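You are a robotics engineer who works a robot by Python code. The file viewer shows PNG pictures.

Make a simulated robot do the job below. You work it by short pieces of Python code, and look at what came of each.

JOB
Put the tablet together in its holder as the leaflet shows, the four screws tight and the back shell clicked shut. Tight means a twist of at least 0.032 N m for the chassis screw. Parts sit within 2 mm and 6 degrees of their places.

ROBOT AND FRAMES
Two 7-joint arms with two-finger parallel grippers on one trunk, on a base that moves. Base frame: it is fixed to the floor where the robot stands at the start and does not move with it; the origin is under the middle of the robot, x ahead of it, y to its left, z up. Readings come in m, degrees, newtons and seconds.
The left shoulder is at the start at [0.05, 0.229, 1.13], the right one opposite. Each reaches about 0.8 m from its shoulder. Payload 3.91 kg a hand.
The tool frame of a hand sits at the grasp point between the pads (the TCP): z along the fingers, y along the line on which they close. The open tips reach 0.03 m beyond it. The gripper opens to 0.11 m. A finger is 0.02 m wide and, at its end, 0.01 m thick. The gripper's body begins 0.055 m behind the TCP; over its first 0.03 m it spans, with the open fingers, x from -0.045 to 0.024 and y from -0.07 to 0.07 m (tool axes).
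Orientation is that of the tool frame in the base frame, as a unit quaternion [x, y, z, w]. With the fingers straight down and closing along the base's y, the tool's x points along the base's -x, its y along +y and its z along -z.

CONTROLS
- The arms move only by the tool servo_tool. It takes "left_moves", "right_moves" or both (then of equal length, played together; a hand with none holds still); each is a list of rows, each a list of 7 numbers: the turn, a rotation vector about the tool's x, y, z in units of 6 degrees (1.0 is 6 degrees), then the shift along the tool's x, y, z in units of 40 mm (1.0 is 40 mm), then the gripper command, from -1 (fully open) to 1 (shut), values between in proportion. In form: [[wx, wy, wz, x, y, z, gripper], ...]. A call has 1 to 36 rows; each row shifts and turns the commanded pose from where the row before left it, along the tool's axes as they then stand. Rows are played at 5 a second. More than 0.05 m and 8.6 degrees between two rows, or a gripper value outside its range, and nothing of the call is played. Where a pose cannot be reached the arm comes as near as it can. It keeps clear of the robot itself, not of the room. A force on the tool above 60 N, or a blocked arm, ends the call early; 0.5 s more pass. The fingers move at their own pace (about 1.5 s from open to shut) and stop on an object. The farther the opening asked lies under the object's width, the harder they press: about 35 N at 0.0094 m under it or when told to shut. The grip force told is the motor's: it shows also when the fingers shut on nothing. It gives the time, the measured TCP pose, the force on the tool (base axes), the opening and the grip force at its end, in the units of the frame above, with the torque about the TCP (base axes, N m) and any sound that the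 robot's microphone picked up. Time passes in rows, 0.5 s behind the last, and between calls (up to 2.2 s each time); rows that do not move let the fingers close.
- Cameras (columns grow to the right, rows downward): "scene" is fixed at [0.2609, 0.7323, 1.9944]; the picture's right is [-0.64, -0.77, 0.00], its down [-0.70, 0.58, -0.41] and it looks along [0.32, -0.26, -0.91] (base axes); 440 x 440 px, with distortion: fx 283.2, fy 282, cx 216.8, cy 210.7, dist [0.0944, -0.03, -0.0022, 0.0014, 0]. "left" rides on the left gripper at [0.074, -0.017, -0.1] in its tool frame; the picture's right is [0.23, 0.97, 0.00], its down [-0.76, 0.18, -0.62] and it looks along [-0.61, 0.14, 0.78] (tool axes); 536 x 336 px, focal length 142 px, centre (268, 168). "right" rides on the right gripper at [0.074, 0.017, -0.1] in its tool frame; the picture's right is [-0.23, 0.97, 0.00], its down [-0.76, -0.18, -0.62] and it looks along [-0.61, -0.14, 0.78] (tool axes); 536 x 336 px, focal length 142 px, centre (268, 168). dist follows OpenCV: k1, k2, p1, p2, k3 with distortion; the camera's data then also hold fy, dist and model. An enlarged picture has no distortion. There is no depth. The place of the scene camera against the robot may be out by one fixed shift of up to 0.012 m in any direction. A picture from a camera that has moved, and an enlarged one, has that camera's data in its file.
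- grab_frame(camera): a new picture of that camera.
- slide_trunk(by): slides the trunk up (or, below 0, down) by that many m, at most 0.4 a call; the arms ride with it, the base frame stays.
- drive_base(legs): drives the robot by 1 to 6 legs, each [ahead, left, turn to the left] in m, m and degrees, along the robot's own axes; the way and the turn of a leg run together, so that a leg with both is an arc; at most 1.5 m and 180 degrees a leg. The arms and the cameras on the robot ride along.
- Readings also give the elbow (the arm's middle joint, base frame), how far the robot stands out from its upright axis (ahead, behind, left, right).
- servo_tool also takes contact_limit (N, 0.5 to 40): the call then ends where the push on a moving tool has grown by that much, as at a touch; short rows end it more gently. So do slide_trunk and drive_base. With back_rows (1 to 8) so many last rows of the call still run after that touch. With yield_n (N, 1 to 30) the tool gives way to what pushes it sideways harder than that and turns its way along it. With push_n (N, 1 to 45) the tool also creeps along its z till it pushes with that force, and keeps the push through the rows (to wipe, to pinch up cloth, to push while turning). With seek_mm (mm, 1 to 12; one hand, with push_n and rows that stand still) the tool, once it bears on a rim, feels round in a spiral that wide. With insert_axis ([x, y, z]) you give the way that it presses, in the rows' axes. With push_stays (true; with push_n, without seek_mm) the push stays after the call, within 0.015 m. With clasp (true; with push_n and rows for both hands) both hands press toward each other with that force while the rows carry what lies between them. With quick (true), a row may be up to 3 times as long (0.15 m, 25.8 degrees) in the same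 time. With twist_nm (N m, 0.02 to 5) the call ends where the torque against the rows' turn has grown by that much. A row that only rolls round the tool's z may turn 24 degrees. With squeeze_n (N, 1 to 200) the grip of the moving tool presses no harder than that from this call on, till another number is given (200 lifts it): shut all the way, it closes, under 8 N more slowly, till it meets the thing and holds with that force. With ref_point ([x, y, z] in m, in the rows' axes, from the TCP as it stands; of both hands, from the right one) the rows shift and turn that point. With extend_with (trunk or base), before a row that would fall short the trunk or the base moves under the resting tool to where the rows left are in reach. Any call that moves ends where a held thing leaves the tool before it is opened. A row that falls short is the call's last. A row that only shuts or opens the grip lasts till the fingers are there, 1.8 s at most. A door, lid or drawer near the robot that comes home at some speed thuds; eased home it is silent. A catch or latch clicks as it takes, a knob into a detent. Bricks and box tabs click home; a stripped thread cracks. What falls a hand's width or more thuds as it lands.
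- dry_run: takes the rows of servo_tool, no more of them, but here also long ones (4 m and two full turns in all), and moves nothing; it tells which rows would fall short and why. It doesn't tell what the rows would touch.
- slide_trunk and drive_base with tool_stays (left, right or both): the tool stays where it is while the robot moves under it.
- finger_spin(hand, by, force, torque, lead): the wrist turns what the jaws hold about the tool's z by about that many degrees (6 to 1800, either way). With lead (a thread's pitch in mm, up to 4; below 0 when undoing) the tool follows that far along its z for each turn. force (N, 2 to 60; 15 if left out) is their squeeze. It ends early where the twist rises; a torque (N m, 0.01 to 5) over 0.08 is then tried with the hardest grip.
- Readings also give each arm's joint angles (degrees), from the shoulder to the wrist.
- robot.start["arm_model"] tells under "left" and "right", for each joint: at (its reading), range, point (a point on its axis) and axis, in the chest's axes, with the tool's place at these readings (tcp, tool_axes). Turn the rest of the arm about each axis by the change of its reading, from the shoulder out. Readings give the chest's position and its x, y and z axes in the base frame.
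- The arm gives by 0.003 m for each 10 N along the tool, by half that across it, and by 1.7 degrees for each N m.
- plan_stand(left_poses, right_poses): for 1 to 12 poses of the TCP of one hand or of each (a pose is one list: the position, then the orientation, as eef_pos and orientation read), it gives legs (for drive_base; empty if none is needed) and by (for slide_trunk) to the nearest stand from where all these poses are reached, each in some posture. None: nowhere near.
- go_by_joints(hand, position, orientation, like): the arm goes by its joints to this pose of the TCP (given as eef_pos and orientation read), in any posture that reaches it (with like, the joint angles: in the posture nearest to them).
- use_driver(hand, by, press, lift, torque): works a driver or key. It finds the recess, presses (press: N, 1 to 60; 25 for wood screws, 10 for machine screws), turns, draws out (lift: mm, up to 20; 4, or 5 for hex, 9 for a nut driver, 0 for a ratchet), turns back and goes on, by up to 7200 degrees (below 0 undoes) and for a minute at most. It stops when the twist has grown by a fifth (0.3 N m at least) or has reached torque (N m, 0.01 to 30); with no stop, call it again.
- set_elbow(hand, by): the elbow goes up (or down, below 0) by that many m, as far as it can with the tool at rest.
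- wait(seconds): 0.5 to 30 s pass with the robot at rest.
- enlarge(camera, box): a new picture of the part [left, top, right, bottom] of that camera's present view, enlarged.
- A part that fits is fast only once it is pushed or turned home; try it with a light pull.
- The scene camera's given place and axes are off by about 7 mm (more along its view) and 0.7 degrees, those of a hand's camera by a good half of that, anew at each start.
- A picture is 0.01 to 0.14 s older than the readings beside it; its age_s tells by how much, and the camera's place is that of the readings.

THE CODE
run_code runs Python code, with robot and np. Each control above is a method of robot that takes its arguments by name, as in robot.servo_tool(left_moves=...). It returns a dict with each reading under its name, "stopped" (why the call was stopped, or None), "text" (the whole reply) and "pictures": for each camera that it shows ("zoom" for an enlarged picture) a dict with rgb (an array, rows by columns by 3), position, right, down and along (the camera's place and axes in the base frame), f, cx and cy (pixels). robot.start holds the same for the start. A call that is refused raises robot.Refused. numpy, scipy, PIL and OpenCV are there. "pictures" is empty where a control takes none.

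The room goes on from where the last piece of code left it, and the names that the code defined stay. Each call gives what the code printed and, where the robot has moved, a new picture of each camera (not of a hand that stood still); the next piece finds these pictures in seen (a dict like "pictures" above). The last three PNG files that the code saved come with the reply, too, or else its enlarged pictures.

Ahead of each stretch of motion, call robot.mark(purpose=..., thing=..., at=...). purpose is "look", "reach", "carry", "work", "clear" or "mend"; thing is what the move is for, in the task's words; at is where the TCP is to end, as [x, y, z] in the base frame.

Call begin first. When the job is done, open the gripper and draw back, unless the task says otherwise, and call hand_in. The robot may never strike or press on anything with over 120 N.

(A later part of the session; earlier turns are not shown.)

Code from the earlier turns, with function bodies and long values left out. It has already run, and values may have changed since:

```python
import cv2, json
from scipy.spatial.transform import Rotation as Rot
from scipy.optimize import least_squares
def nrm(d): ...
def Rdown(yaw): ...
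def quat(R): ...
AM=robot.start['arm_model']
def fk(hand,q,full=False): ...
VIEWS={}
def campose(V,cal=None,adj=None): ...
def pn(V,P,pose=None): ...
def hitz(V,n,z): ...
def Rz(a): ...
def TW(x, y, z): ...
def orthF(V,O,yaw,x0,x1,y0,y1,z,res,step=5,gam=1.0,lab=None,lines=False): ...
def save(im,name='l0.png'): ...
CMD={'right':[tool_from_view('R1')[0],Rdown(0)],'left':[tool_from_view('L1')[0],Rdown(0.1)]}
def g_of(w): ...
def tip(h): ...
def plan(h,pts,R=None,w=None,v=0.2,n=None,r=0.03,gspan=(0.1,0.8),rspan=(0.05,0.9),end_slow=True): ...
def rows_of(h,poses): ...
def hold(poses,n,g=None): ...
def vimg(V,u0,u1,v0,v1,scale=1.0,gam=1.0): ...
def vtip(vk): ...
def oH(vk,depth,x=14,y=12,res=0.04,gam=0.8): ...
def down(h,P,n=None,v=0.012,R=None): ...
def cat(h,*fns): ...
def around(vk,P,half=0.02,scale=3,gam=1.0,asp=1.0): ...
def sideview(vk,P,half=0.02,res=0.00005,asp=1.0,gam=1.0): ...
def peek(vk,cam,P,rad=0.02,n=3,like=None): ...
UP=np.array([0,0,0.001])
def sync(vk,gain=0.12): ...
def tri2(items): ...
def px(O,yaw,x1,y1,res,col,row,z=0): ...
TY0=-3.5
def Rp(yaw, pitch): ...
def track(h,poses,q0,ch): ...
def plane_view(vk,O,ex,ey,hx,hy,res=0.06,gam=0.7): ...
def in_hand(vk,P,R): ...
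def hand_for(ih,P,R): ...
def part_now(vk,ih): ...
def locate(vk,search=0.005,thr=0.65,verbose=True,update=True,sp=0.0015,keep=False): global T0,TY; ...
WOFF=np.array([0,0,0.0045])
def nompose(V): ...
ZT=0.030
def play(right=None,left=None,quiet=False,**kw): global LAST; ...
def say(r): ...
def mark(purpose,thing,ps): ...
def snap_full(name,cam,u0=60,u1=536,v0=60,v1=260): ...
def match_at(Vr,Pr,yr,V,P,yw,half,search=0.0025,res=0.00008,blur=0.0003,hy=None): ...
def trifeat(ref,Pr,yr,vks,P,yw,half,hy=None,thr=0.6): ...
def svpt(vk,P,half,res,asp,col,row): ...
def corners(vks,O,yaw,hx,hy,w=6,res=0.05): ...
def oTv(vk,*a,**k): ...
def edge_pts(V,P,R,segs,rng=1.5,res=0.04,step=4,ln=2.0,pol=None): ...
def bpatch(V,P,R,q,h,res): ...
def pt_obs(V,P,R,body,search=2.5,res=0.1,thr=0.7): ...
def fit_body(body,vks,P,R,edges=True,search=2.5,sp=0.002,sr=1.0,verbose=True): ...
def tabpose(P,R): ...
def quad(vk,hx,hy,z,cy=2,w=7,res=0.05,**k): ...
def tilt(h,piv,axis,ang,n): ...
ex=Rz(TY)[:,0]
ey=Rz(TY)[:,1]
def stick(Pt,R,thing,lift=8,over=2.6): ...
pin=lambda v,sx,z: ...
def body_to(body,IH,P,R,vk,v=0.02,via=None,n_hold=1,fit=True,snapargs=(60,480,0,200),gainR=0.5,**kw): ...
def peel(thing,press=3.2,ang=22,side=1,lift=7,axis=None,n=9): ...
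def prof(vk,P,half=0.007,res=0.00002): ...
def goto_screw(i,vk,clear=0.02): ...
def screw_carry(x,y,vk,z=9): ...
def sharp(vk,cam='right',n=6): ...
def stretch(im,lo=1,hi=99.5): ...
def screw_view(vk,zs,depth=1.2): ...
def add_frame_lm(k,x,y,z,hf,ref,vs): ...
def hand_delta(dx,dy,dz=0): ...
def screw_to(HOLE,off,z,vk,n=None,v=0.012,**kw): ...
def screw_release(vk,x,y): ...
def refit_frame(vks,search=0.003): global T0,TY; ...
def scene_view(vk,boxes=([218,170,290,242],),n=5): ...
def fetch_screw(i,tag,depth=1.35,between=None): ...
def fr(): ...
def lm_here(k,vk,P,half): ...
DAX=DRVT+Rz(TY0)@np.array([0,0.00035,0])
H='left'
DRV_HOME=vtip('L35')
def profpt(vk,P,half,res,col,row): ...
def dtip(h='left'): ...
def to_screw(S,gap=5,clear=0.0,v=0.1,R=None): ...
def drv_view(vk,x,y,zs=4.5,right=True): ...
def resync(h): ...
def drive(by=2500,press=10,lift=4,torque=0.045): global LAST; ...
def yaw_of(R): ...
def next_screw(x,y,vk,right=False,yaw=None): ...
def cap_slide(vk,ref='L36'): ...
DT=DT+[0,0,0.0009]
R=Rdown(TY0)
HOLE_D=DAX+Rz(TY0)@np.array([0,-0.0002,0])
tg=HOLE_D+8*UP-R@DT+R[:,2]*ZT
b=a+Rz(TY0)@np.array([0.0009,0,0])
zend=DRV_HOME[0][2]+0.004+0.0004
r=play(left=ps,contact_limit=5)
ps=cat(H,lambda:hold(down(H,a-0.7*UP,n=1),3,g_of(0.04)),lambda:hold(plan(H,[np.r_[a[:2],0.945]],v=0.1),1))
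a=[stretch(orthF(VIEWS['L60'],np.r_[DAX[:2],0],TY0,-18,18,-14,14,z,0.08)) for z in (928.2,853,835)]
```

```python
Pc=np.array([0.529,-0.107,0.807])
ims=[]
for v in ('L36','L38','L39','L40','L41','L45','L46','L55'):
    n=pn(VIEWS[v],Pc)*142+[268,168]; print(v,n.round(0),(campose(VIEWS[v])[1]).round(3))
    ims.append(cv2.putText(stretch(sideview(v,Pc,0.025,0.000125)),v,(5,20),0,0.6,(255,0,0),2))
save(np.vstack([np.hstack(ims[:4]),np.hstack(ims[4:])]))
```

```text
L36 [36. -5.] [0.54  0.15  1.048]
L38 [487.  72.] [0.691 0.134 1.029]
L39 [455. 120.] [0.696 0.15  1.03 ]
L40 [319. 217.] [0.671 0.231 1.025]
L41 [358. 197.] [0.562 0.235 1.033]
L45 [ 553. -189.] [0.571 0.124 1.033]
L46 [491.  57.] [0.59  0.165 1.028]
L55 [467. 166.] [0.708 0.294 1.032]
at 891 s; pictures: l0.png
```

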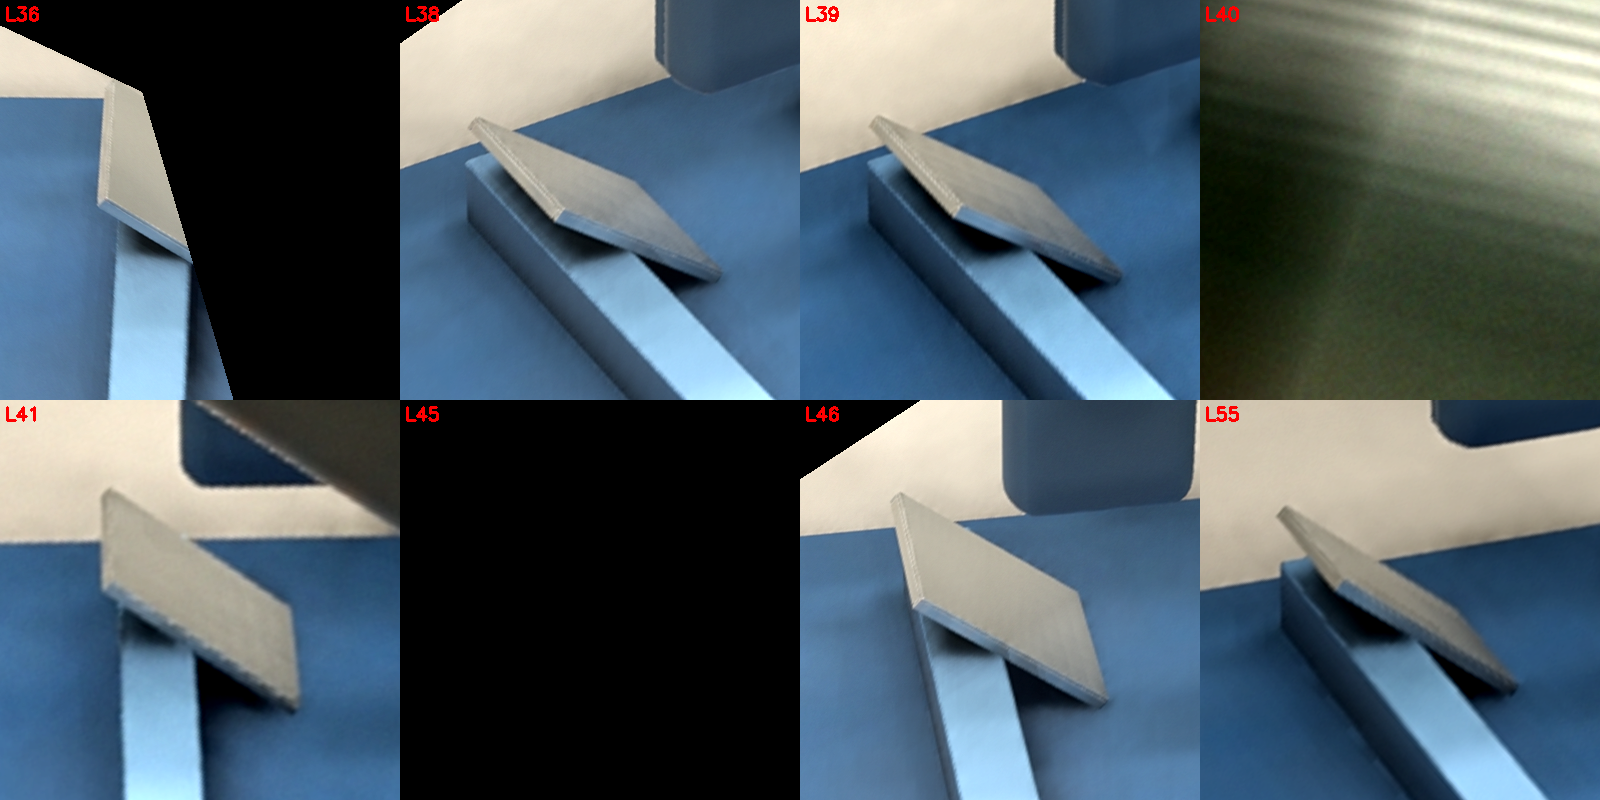

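```python
H='right'
def sv_big(v,half=0.02,res=0.00005): return cv2.putText(stretch(sideview(v,Pc,half,res)),v,(5,20),0,0.6,(255,0,0),2)
save(np.hstack([sv_big('Rs',0.022,0.00007),sv_big('L38',0.022,0.00007),sv_big('L46',0.022,0.00007)]))
for pitch in (39.5,30,20):
    R=Rp(-3.7,pitch); tg=Pc-R[:,2]*0.0
    ps=plan(H,[tg],R=R,n=16); d=robot.dry_run(right_moves=rows_of(H,ps)); print(pitch,d['text'])
R=Rp(-3.7,39.5)
def pose(P,R): return [*(P-R[:,2]*ZT+WOFF),*quat(R)]
d=robot.plan_stand(right_poses=[[float(x) for x in p] for p in (pose(Pc,R),pose(Pc-R[:,2]*0.03,R),pose(TW(-26,65,3),Rdown(TY)),pose(TW(27,41,3),Rdown(TY)))]); print(d['text'])
```

```text
39.5 right hand would fall short: row 9, 10, 11, 12 (row 9: joint 4 at its end (1 is at the shoulder); short by 0.004 m and 4.0 degrees; the last pose is in reach with the trunk moved by 0.05 m; with extend_with the robot looks for a place from which the rows are in reach)
30 right hand would fall short: row 11 (row 11: joint 4 at its end (1 is at the shoulder); short by 0.003 m and 3.0 degrees; the last pose is in reach with the trunk moved by 0.05 m; with extend_with the robot looks for a place from which the rows are in reach)
20 every row is in reach
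legs: []
by: 0.1
at 891 s; pictures: scene, l0.png
```

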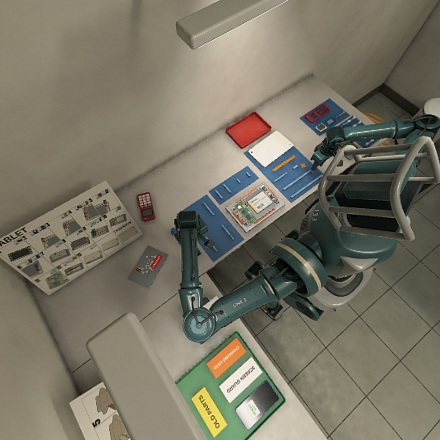

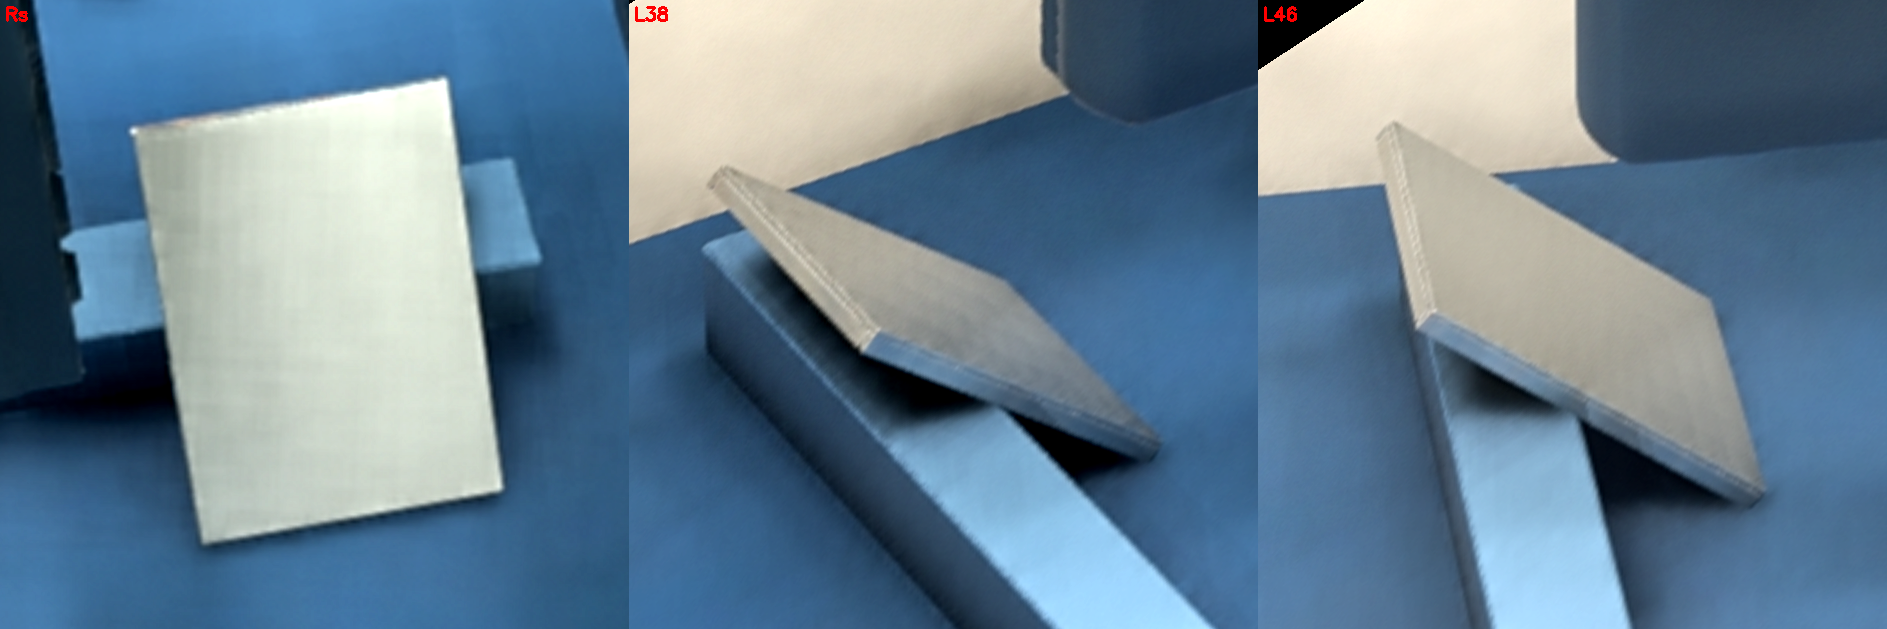

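```python
obs={'FL':{'Rs':(131,131),'L38':(250,331),'L46':(178,312)},'FR':{'Rs':(447,76),'L38':(97,166),'L46':(136,122)},'NR':{'Rs':(503,491),'L38':(379,279),'L46':(453,298)},'NL':{'Rs':(203,545),'L38':(532,441),'L46':(507,491)}}
SC={}
for k,ob in obs.items():
    SC[k],e=tri2([(v,svpt(v,Pc,0.022,0.00007,1,*c)) for v,c in ob.items()]); print(k,(SC[k]*1000).round(2),e)
ex=nrm((SC['FL']+SC['FR'])-(SC['NL']+SC['NR'])); ey=nrm((SC['FL']+SC['NL'])-(SC['FR']+SC['NR'])); ez=nrm(np.cross(ex,ey)); ey=np.cross(ez,ex)
SHP=np.mean(list(SC.values()),0); SHR=np.c_[ex,ey,ez]
print(SHP,SHR.round(3),[((SC[k]-SHP)@SHR*1000).round(2) for k in SC],'pitch',np.degrees(np.arcsin(ex[2])),'yaw',np.degrees(np.arctan2(-ey[0],ey[1])))
# side wall seen in the plane y=+half
w2=np.mean([abs((SC[k]-SHP)@ey) for k in SC])
save(np.vstack([stretch(plane_view(v,SHP+ey*w2,ez,ex,5,18,0.03)) for v in ('L38','L39','L46')]))
save(np.vstack([np.hstack([stretch(oTv(v,-48,-4,46,84,z,0.08)) for v in ('L47','L51','L56')]) for z in (1.65,)]),'l1.png')
```

```text
FL [540.76 -97.09 816.98] [0.05, 0.07, 0.22]
FR [ 539.47 -119.    817.06] [0.2, 0.35, 0.39]
NR [ 516.27 -117.62  798.13] [0.04, 0.13, 0.02]
NL [517.7  -96.01 797.82] [0.03, 0.14, 0.05]
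Traceback (most recent call last):
  File "code180", line 5, in <module>
    ex=nrm((SC['FL']+SC['FR'])-(SC['NL']+SC['NR'])); ey=nrm((SC['FL']+SC['NL'])-(SC['FR']+SC['NR'])); ez=nrm(np.cross(ex,ey)); ey=np.cross(ez,ex)
                                                                                                         ~~~^^^^^^^^^^^^^^^^^
  File "code11", line 11, in nrm
    def nrm(d): return np.array([d@base['right']/(d@base['along']),d@base['down']/(d@base['along'])])
                                 ~^~~~~~~~~~~~~~
ValueError: matmul: Input operand 0 does not have enough dimensions (has 0, gufunc core with signature (n?,k),(k,m?)->(n?,m?) requires 1)
at 891 s; pictures: none, as the robot has not moved
```

```python
def unit(v): return v/np.linalg.norm(v)
ex=unit((SC['FL']+SC['FR'])-(SC['NL']+SC['NR'])); ey=unit((SC['FL']+SC['NL'])-(SC['FR']+SC['NR'])); ez=unit(np.cross(ex,ey)); ey=np.cross(ez,ex)
SHP=np.mean(list(SC.values()),0); SHR=np.c_[ex,ey,ez]
print(SHP,SHR.round(3),[((SC[k]-SHP)@SHR*1000).round(2) for k in SC],'pitch',np.degrees(np.arcsin(ex[2])),'yaw',np.degrees(np.arctan2(-ey[0],ey[1])))
w2=np.mean([abs((SC[k]-SHP)@ey) for k in SC])
save(np.vstack([stretch(plane_view(v,SHP+ey*w2,ez,ex,5,18,0.03)) for v in ('L38','L39','L46')]))
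save(np.vstack([np.hstack([stretch(oTv(v,-48,-4,46,84,z,0.08)) for v in ('L47','L51','L56')]) for z in (1.65,)]),'l1.png')
```

```text
[ 0.52854912 -0.10743268  0.80749548] [[ 0.771  0.061 -0.633]
 [-0.041  0.998  0.046]
 [ 0.635 -0.01   0.772]] [array([15.01, 10.97,  0.07]), array([ 14.97, -10.97,  -0.07]), array([-15.01, -10.83,   0.07]), array([-14.98,  10.83,  -0.07])] pitch 39.42141103862699 yaw -3.5103523125910705
at 891 s; pictures: l0.png, l1.png
```

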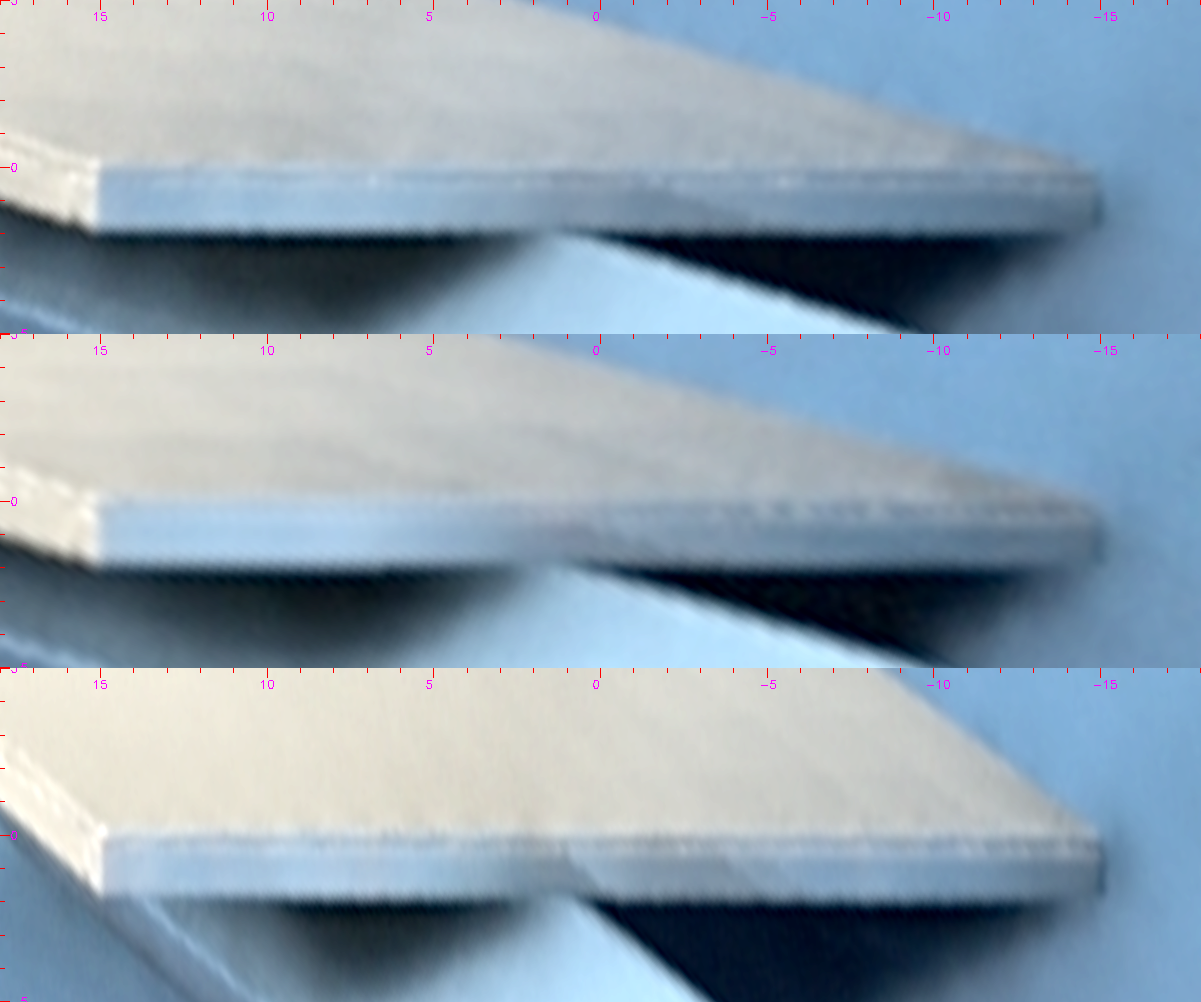

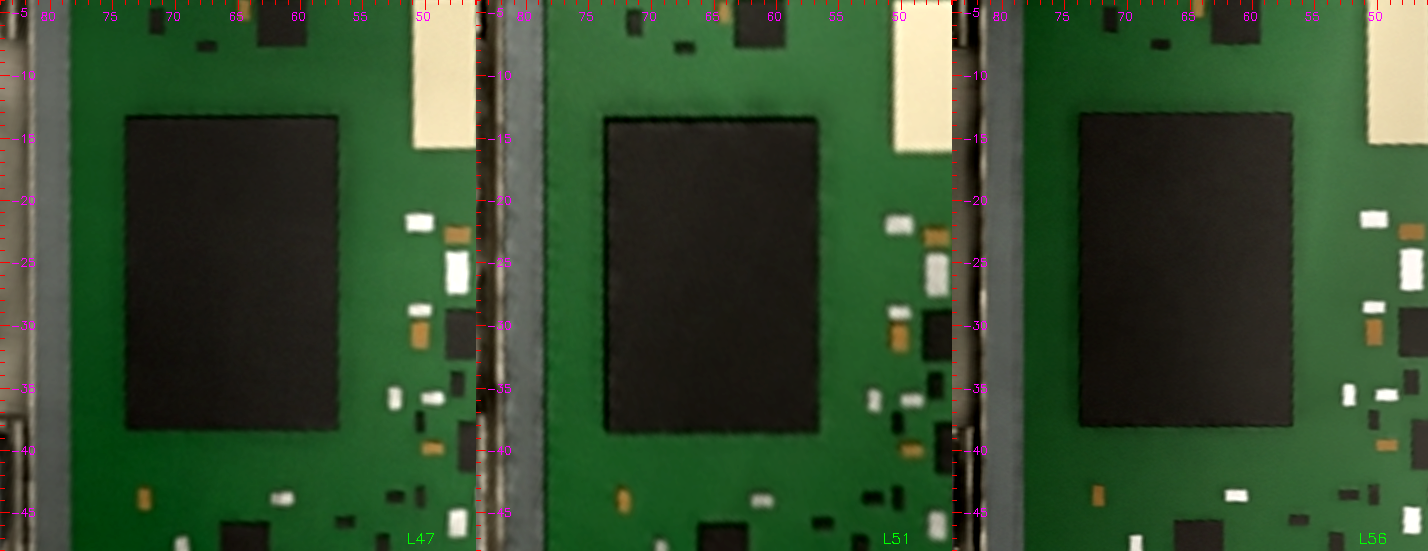

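```python
RS=Rp(-3.5,39.4); tg=SHP+0.008*ez
robot.mark(purpose='reach',thing='shield (step 11)',at=(tg-RS[:,2]*ZT+WOFF).round(4).tolist())
r=robot.slide_trunk(by=0.1,tool_stays='both'); LAST=r; say(r)
for h in ('right','left'): print(h,((np.array(r[h+'_eef_pos'])-WOFF-CMD[h][0])*1000).round(1))
ps=hold(plan(H,[tg],R=RS,w=0.030,n=11,rspan=(0,1)),1); d=robot.dry_run(right_moves=rows_of(H,ps)); print(d['text'])
if 'every row' in d['text']:
    r=play(ps); print(r['right_joint angles'],r['chest position'])
    snap_full('R79','right',0,536,0,230); locate('R79',update=False)
    save(vimg(VIEWS['R79'],0,536,0,230,0.5))
```

```text
right [ 1.  -0.8 -0.2]
left [-0.9 -1.2 -1.5]
every row is in reach
right t 898.8 tip [ 523.5 -107.1  813.7] read-cmd [-2.2 -1.7  0.3] [0.7 0.5 0.3] F [-0.8, -0.8, 0.1] T [-0.02, -0.02, -0.04] w 0.0305 gf 0.0
[-40.2, 16.5, 11.7, 132.9, -163.9, 55.2, -172.6] [0.2106, 0.2091, 1.2278]
R79 7 lm med 0.64 bad [] adj [-0.04 -0.07 -0.  ] [-1.1  1.  -1.1] frame 2 [-0.24  0.24] -0.06
at 899 s; pictures: scene, right, l0.png
```

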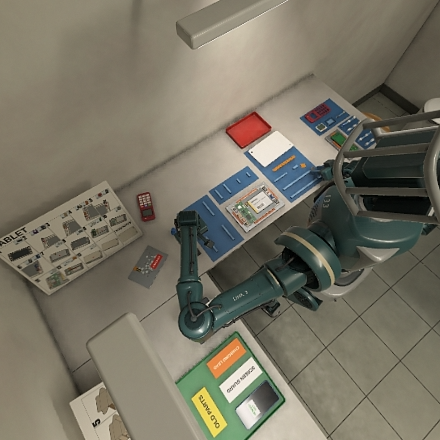

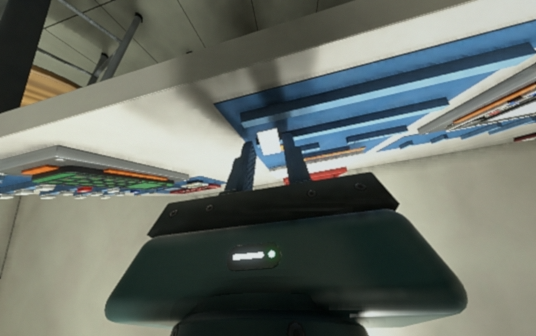

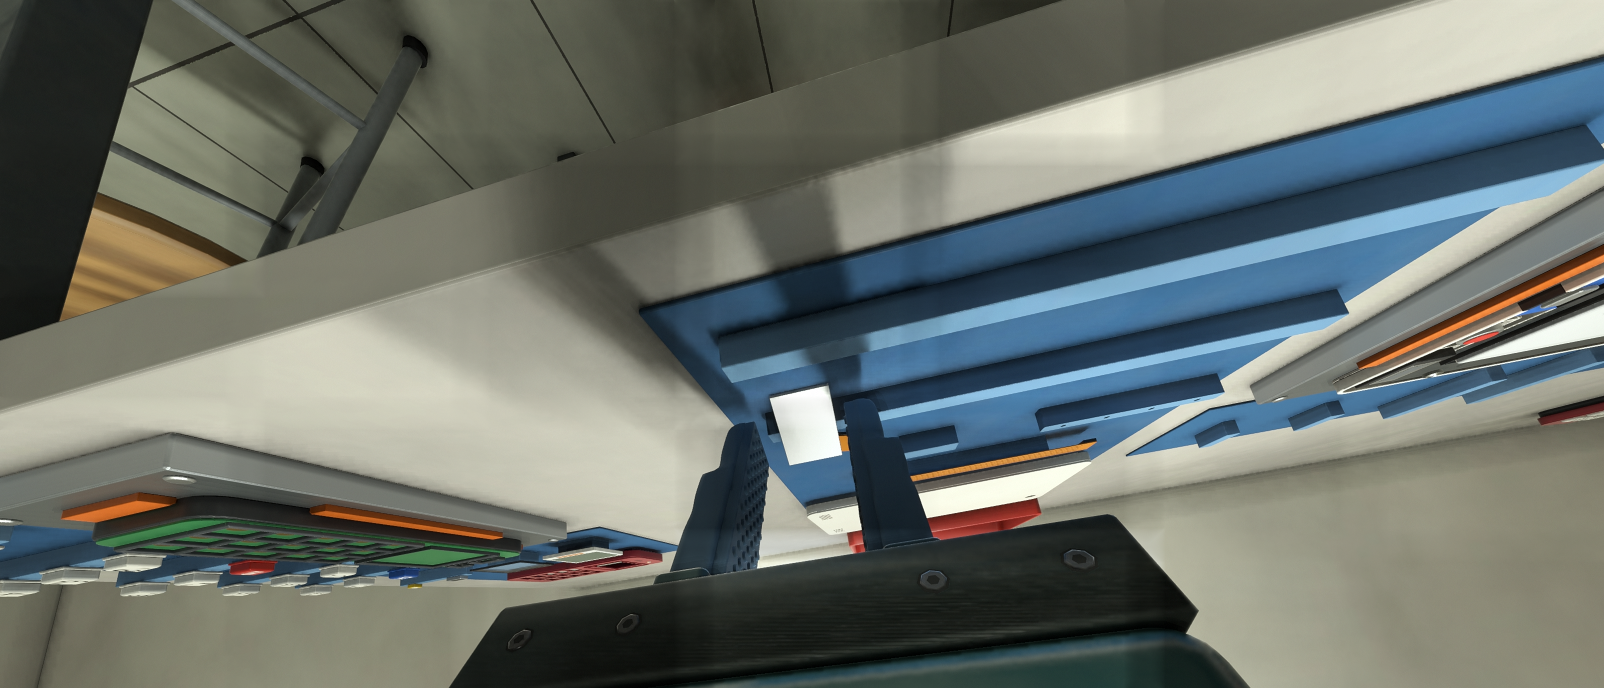

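```python
print(LAST['right_elbow'])
P,R=vtip('R79'); print('tip in shield axes',((P-SHP)@SHR*1000).round(2),np.degrees(Rot.from_matrix(R@RS.T).as_rotvec()).round(2))
peek('Rs2','right',SHP,0.025,like='R79',n=4)
save(np.hstack([stretch(plane_view('Rs2',SHP,ex,ey,19,18,0.05)),stretch(plane_view('Rs',SHP,ex,ey,19,18,0.05))]))
Pf=np.array([0.579,-0.097,0.7983])
save(np.vstack([stretch(around('R79',Pf,0.03,4,asp=0.4)),]),'l1.png')
```

```text
[0.0829, -0.1118, 0.9858]
tip in shield axes [-2.16 -1.42  9.23] [0.59 0.37 0.23]
at 899 s; pictures: l0.png, l1.png
```

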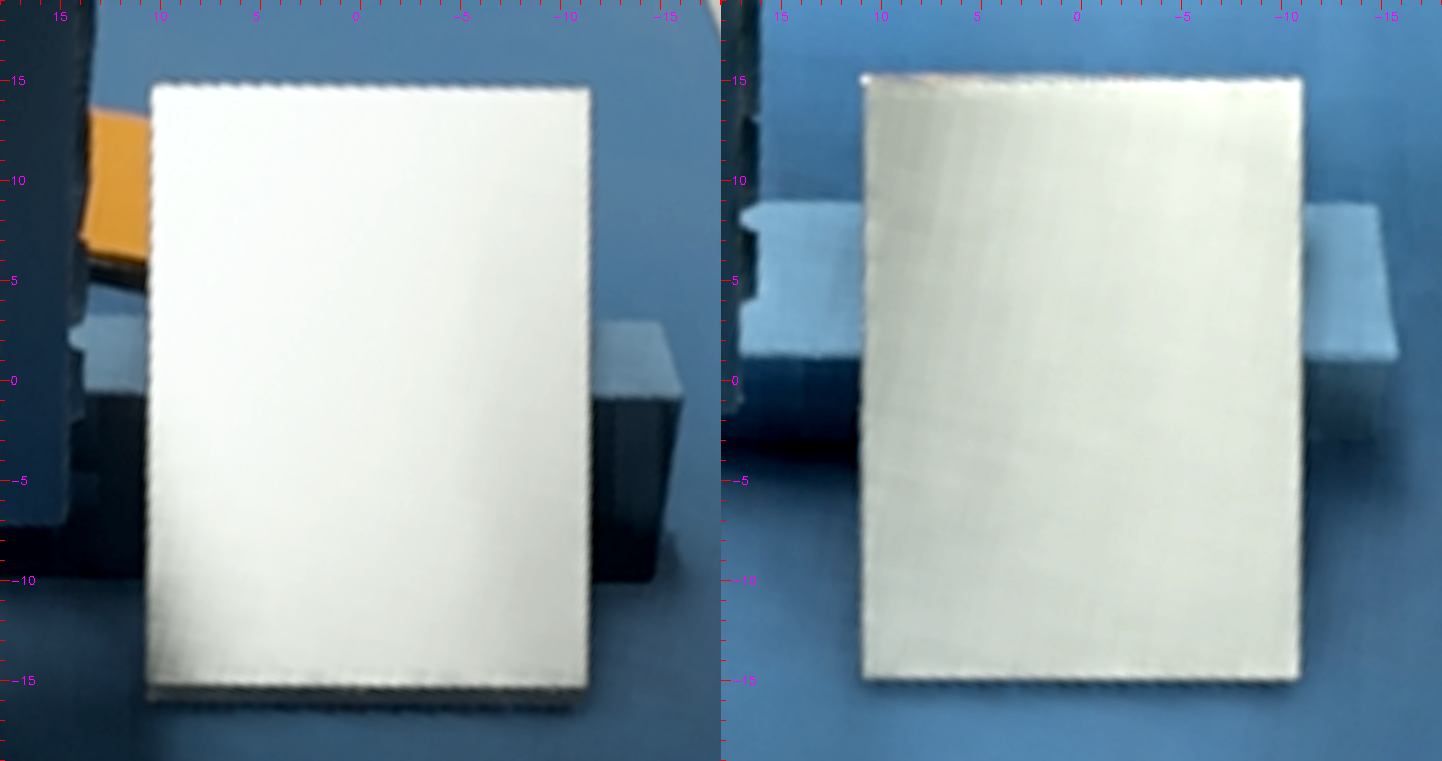

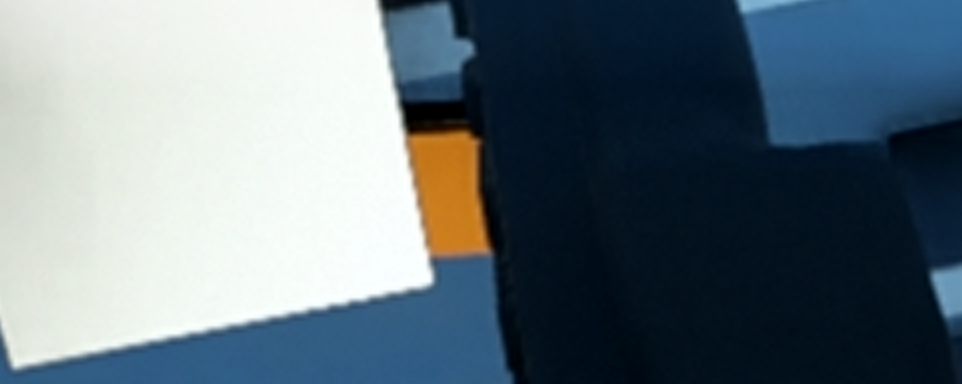

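```python
sync('R79',0.7)
C=SHP+SHR@np.array([-0.3,-0.45,0])/1000
ps=hold(plan(H,[C+0.004*ez,C-0.0012*ez],R=RS,n=4,r=0.002,w=0.027,gspan=(0,0.5)),1); d=robot.dry_run(right_moves=rows_of(H,ps)); print(d['text'])
mark('reach','shield (step 11)',ps); r=play(ps,contact_limit=2.0)
if r['stopped']: resync(H)
snap_full('R80','right',0,536,0,230); locate('R80',update=False); sync('R80',0.5)
P,R=vtip('R80'); print('tip in shield axes',((P-SHP)@SHR*1000).round(2),np.degrees(Rot.from_matrix(R@RS.T).as_rotvec()).round(2))
peek('Rs2','right',SHP,0.025,like='R80',n=4)
save(np.hstack([stretch(plane_view('Rs2',SHP,ex,ey,19,18,0.05)),stretch(oH('Rs2',0.7,19,18,0.05))]))
```

```text
sync right [-2.54 -1.27 -0.41] [0.59 0.37 0.23]
right hand would fall short: row 3 (row 3: joint 5, 7 at its end (1 is at the shoulder); short by 0.005 m and 2.0 degrees; another posture of the arm reaches the last pose; with extend_with the robot looks for a place from which the rows are in reach)
right t 899.7 tip [ 529.1 -107.9  806.4] read-cmd [-2.8  0.7  4.1] [0.8 0.5 0.4] F [-0.5, 0.2, -1.0] T [-0.01, -0.03, -0.03] w 0.0266 gf 0.0
>> right hand out of reach, approached as far as the arm can: row 3 (row 3: joint 5, 7 at its end (1 is at the shoulder); short by 0.005 m and 2.0 degrees)
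too few landmarks 1
sync right [-3.32  2.55  4.49] [0.81 0.33 0.31]
tip in shield axes [-0.11  1.85  4.5 ] [0.81 0.33 0.31]
at 900 s; pictures: scene, right, l0.png
```

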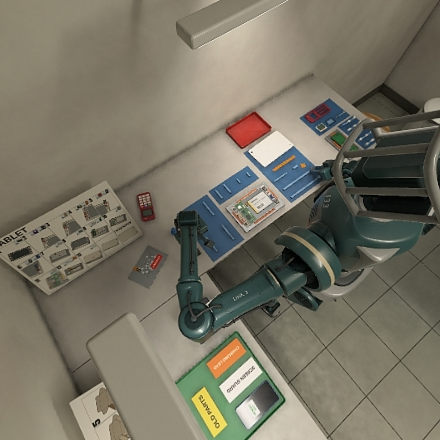

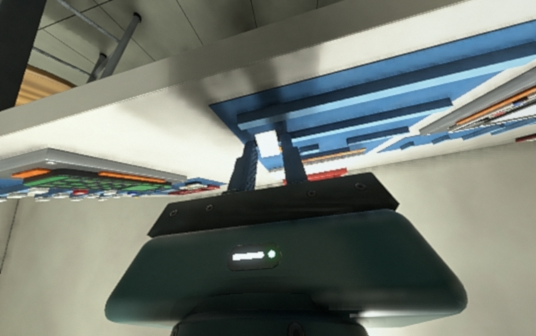

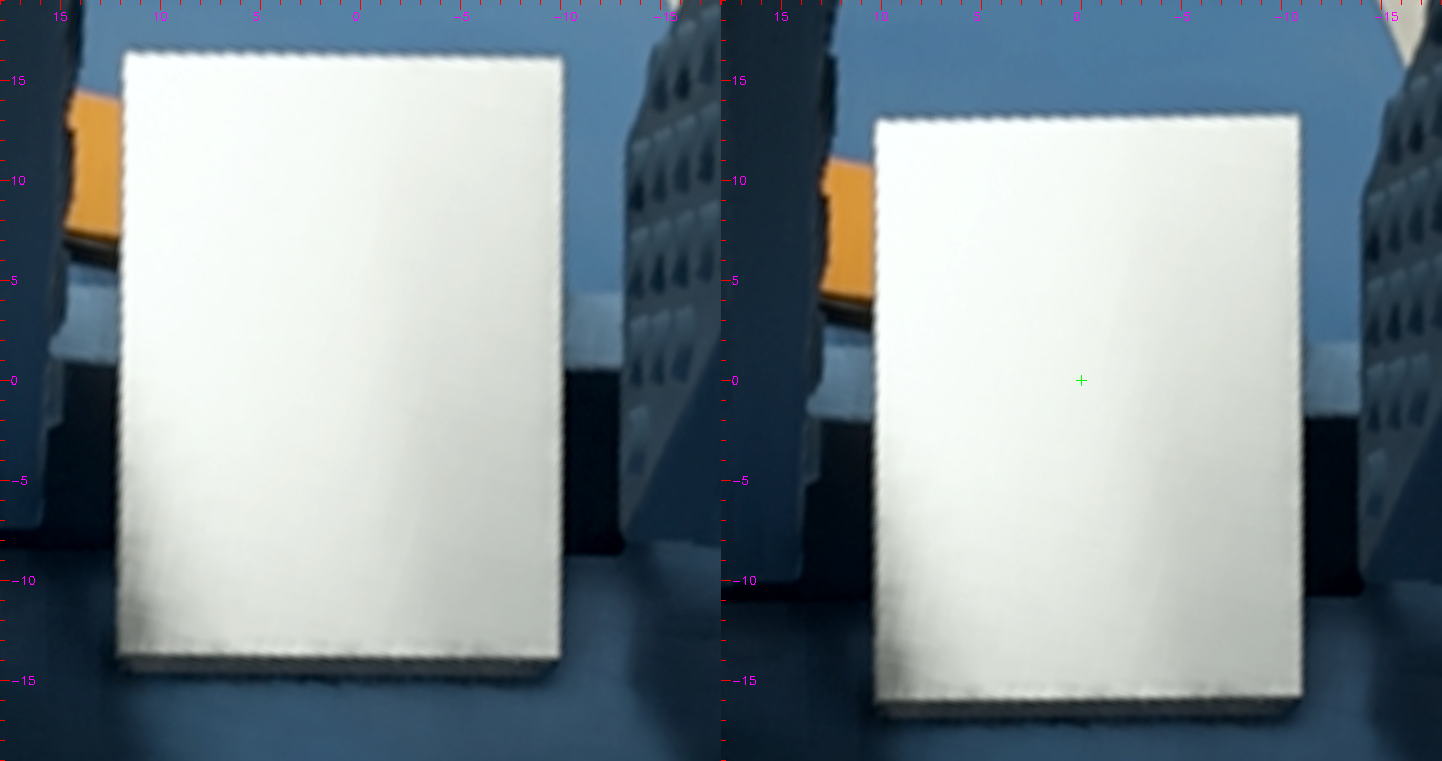

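```python
print(LAST['right_joint angles'],LAST['right_elbow'],AM['right']['range'])
ch=np.array(LAST['chest position']); q=np.array(LAST['right_joint angles'])
p,Rf=fk('right',q); print(p+ch,LAST['right_eef_pos'])
Pg=C-RS[:,2]*ZT+WOFF-ch
rg=np.array(AM['right']['range'])
def ik_fix(hand,P,R,q0,j,val):
    def f(q):
        p,r=fk(hand,q); return np.r_[(p-P)*1000,Rot.from_matrix(r@R.T).as_rotvec()*200,(q[j]-val)*1,(q-q0)*0.0003]
    s=least_squares(f,q0,max_nfev=60); return s.x,np.linalg.norm(s.fun[:6])
qq=q.copy()
for v in np.arange(-165,-80,8):
    qq,e=ik_fix('right',Pg,RS,qq,4,v); fu=fk('right',qq,True)
    print(v,qq.round(0),round(e,2))
```

```text
[-39.2, 16.4, 11.0, 132.0, -164.4, 55.1, -172.5] [0.0878, -0.1107, 0.9841] [[-66.0, 170.0], [-23.0, 147.0], [-147.0, 147.0], [2.0, 144.0], [-164.0, 164.0], [-115.0, 115.0], [-172.0, 172.0]]
[ 0.50833274 -0.10644527  0.83946305] [0.5072, -0.1061, 0.8382]
-165 [ -38.   12.   12.  131. -165.   55. -177.] 0.0
-157 [ -26.  -20.   31.  131. -160.   66. -217.] 1.46
-149 [ -26.  -19.   31.  131. -158.   66. -217.] 4.86
-141 [ -27.  -18.   31.  131. -156.   65. -217.] 8.27
-133 [ -28.  -17.   31.  130. -154.   65. -217.] 11.68
-125 [ -28.  -16.   31.  130. -152.   64. -217.] 15.09
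-117 [ -29.  -15.   31.  130. -150.   63. -217.] 18.52
-109 [ -30.  -14.   31.  129. -148.   63. -217.] 21.96
-101 [ -31.  -13.   31.  129. -146.   62. -217.] 25.43
-93 [ -31.  -12.   31.  129. -144.   61. -217.] 28.93
-85 [ -32.  -11.   31.  128. -142.   60. -217.] 32.47
at 900 s; pictures: none, as the robot has not moved
```

```python
qq=q.copy()
for v in np.arange(-172,-100,5):
    qq,e=ik_fix('right',Pg,RS,qq,6,v); fu=fk('right',qq,True)
    print(v,qq.round(0),round(e,2),(fu[2][3]+ch).round(3),'margin',np.min(np.minimum(qq-rg[:,0],rg[:,1]-qq)).round(1))
```

```text
-172 [ -39.   16.   10.  131. -166.   54. -172.] 0.0 [ 0.088 -0.108  0.985] margin -2.2
-167 [ -40.   20.    9.  131. -167.   53. -167.] 0.0 [ 0.09  -0.128  0.992] margin -3.5
-162 [ -40.   24.    7.  131. -169.   52. -162.] 0.0 [ 0.093 -0.147  1.   ] margin -4.8
-157 [ -41.   28.    5.  131. -170.   51. -157.] 0.0 [ 0.097 -0.165  1.008] margin -6.3
-152 [ -41.   31.    3.  131. -172.   51. -152.] 0.0 [ 0.102 -0.183  1.016] margin -7.8
-147 [ -41.   35.    2.  131. -173.   50. -147.] 0.0 [ 0.109 -0.199  1.025] margin -9.3
-142 [ -41.   39.   -0.  131. -175.   50. -142.] 0.0 [ 0.116 -0.215  1.034] margin -10.9
-137 [ -41.   43.   -2.  131. -177.   50. -137.] 0.0 [ 0.125 -0.23   1.043] margin -12.6
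-132 [ -41.   46.   -4.  131. -178.   49. -132.] 0.0 [ 0.135 -0.243  1.053] margin -14.2
-127 [ -41.   50.   -6.  131. -180.   49. -127.] 0.0 [ 0.145 -0.256  1.062] margin -15.9
-122 [ -40.   54.   -9.  131. -182.   49. -122.] 0.0 [ 0.157 -0.268  1.072] margin -17.6
-117 [ -39.   57.  -12.  131. -183.   50. -117.] 0.0 [ 0.17  -0.279  1.082] margin -19.2
-112 [ -37.   61.  -15.  131. -185.   50. -112.] 0.0 [ 0.183 -0.289  1.093] margin -20.9
-107 [ -35.   65.  -19.  131. -186.   50. -107.] 0.0 [ 0.197 -0.297  1.103] margin -22.5
-102 [ -31.   68.  -24.  131. -188.   51. -102.] 0.0 [ 0.213 -0.304  1.113] margin -24.1
at 900 s; pictures: none, as the robot has not moved
```

```python
def best_margin(hand,P,R,q0,js=6,vals=None):
    rg=np.array(AM[hand]['range']); out=[]
    qq=q0.copy()
    for v in vals:
        qq,e=ik_fix(hand,P,R,qq,js,v)
        if e<0.5: out.append((np.min(np.minimum(qq-rg[:,0],rg[:,1]-qq)),qq.copy()))
    m=max(out,key=lambda t:t[0]); return round(m[0],1),m[1].round(0)
vals=np.arange(-172,-120,3)
for nm,dch,pt in (('none',(0,0,0),39.4),('up.05',(0,0,.05),39.4),('dn.03',(0,0,-.03),39.4),('back.04',(-.04,0,0),39.4),('left.03',(0,.03,0),39.4),('left.06',(0,.06,0),39.4),('right.04',(0,-.04,0),39.4),('p35',(0,0,0),35),('p30',(0,0,0),30)):
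    R_=Rp(-3.5,pt); print(nm,best_margin('right',C-R_[:,2]*ZT+WOFF-ch-np.array(dch),R_,q,6,vals))
```

```text
none (np.float64(-2.2), array([ -39.,   16.,   10.,  131., -166.,   54., -172.]))
up.05 (np.float64(-4.4), array([ -38.,   15.,    7.,  122., -168.,   45., -172.]))
dn.03 (np.float64(-0.6), array([ -39.,   16.,   12.,  136., -165.,   60., -172.]))
back.04 (np.float64(-2.5), array([ -30.,   16.,    8.,  127., -167.,   58., -172.]))
left.03 (np.float64(3.0), array([ -41.,   23.,   13.,  129., -161.,   51., -169.]))
left.06 (np.float64(7.2), array([ -44.,   33.,   15.,  126., -157.,   46., -163.]))
right.04 (np.float64(-10.8), array([ -38.,    9.,    5.,  133., -175.,   56., -172.]))
p35 (np.float64(-1.0), array([ -36.,   17.,   10.,  132., -165.,   62., -172.]))
p30 (np.float64(0.8), array([ -34.,   29.,    5.,  132., -163.,   67., -160.]))
at 900 s; pictures: none, as the robot has not moved
```

```python
p=robot.grab_frame(camera='scene')['pictures']['scene']; Vs=dict(cam='scene',tiles=[p])
def und(u,v):
    n=cv2.undistortPoints(np.array([[[u,v]]],np.float64),np.array([[283.2,0,216.8],[0,282,210.7],[0,0,1]]),np.array([0.0944,-0.03,-0.0022,0.0014,0])).ravel(); return n
for u,v in ((207,272),(315,430),(260,345)):
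    print(hitz(Vs,und(u,v),0.795).round(3))
print(LAST['stands out'],LAST['left_elbow'],LAST['robot x, y, heading'])
z=robot.enlarge(camera='scene',box=[180,190,400,410])['pictures']['zoom']; save(cv2.resize(z['rgb'],(1000,1000),interpolation=cv2.INTER_CUBIC))
```

```text
[0.481 0.596 0.795]
[-0.146  0.654  0.795]
[0.145 0.618 0.795]
[0.413, 0.295, 0.595, 0.378] [0.322, 0.7393, 1.2039] [0.2096, 0.2095, 0.0]
at 900 s; pictures: l0.png
```

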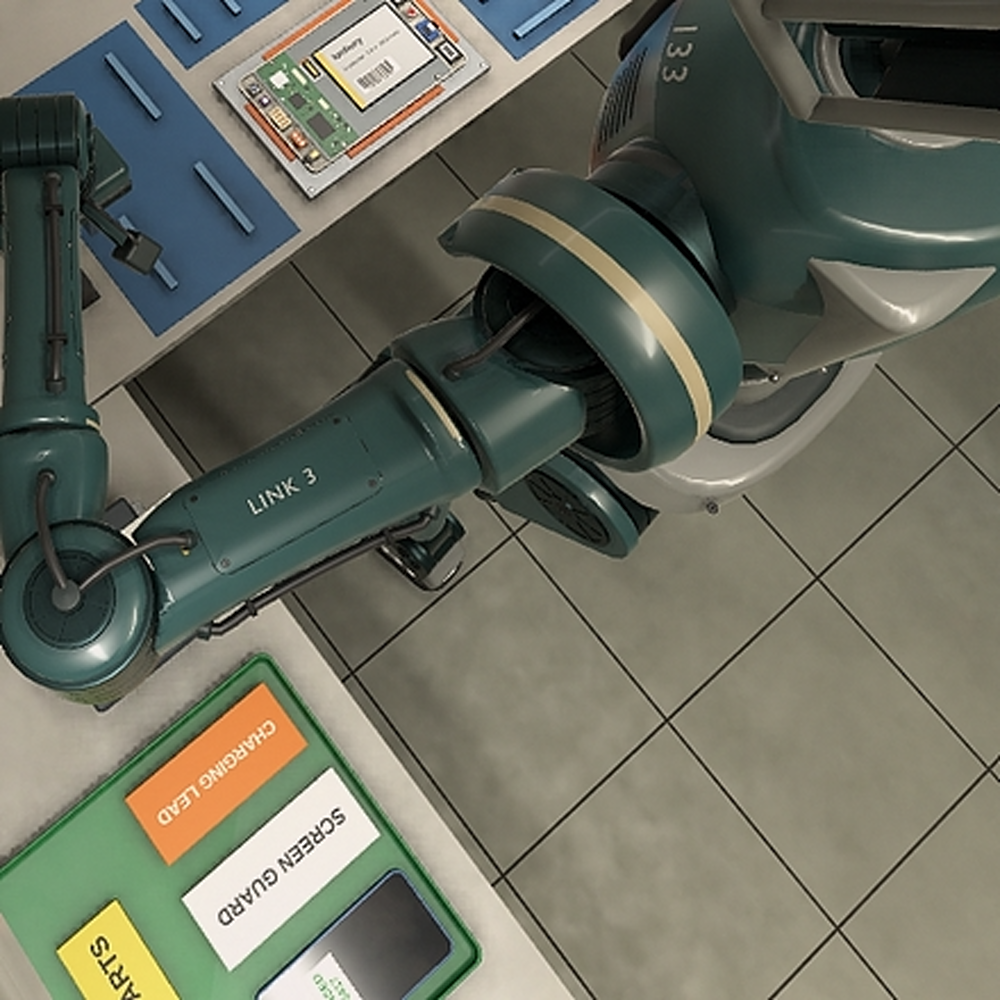

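```python
resync(H)
ps=plan(H,[C+0.012*ez],R=CMD[H][1],n=2); print(robot.dry_run(right_moves=rows_of(H,ps))['text'])
mark('mend','shield (step 11)',ps); r=play(ps)
r=robot.drive_base(legs=[[0,0.045,0]],tool_stays='both'); LAST=r; say(r)
for h in ('right','left'): print(h,((np.array(r[h+'_eef_pos'])-WOFF-CMD[h][0])*1000).round(1))
print(r['right_joint angles'],r['robot x, y, heading'])
resync('left'); resync('right')
snap_full('R81','right',0,536,0,230); locate('R81',update=False)
P,R=vtip('R81'); print('tip in shield axes',((P-SHP)@SHR*1000).round(2),np.degrees(Rot.from_matrix(R@RS.T).as_rotvec()).round(2))
peek('Rs2','right',SHP,0.025,like='R81',n=4)
save(np.hstack([stretch(plane_view('Rs2',SHP,ex,ey,19,18,0.05))]))
```

```text
every row is in reach
right t 900.5 tip [ 520.7 -107.3  816.6] read-cmd [-1.9  0.9  0.5] [-0.1  0.  -0. ] F [0.0, 0.8, 0.7] T [-0.04, -0.03, 0.04] w 0.0266 gf 0.0
right [-0.2 -0.2 -0.8]
left [-1.3 -1.6 -0.4]
[-43.2, 24.5, 17.7, 130.2, -154.7, 51.3, -171.8] [0.2093, 0.2538, 0.0]
R81 6 lm med 0.52 bad [] adj [-0.04 -0.   -0.09] [-2.  -0.2 -0.9] frame 1 [-0.3   0.32] -0.05 
tip in shield axes [-2.08 -0.94 12.47] [0.7  0.34 0.18]
at 902 s; pictures: scene, right, l0.png
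```

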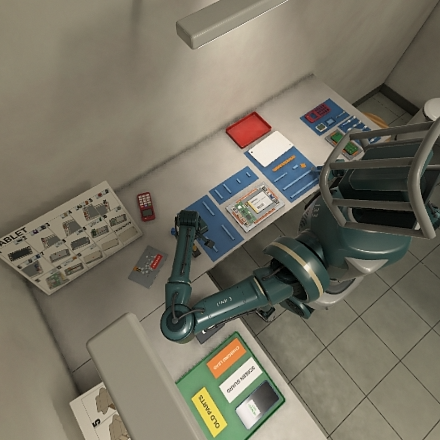

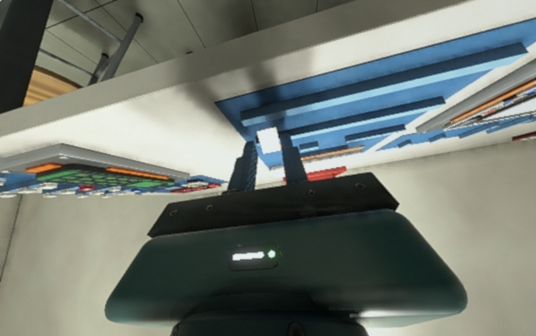

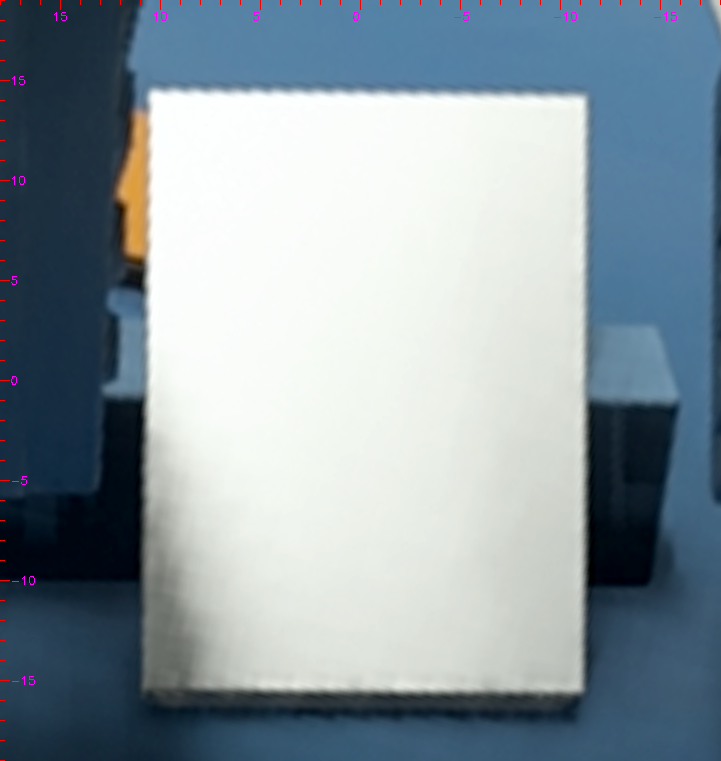

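```python
sync('R81',0.7)
C=SHP+SHR@np.array([-0.6,-0.3,0])/1000
ps=hold(plan(H,[C+0.005*ez,C-0.0012*ez],R=RS,n=5,r=0.003),1); d=robot.dry_run(right_moves=rows_of(H,ps)); print(d['text'])
assert 'every row' in d['text']
mark('reach','shield (step 11)',ps); r=play(ps,contact_limit=2.0); print(r['right_joint angles'])
if r['stopped']: resync(H)
snap_full('R82','right',0,536,0,230); VIEWS['R82']['adj']=VIEWS['R81']['adj'].copy()
peek('Rs2','right',SHP,0.025,like='R81',n=4)
P,R=vtip('R82'); print('tip in shield axes',((P-SHP)@SHR*1000).round(2),np.degrees(Rot.from_matrix(R@RS.T).as_rotvec()).round(2))
save(np.hstack([stretch(plane_view('Rs2',SHP,ex,ey,19,18,0.05)),stretch(oH('Rs2',0.7,19,18,0.05))]))
```

```text
sync right [-1.53 -0.12  0.07] [ 0.03 -0.14 -0.14]
every row is in reach
right t 904.1 tip [ 528.8 -107.8  806.2] read-cmd [0.9 0.9 1.3] [-0.1  0.2  0.3] F [-0.3, 0.9, 0.1] T [0.02, 0.0, -0.02] w 0.0266 gf 0.2
>> stopped in row 6 (right hand): the force on the tool changed by as much as was asked; the commanded pose now lies on the row's line, as far along as the tool got
[-42.7, 31.5, 12.8, 127.7, -159.3, 48.0, -162.4]
tip in shield axes [-1.31  0.1  -0.41] [-0.05  0.25  0.27]
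at 904 s; pictures: scene, right, l0.png
```

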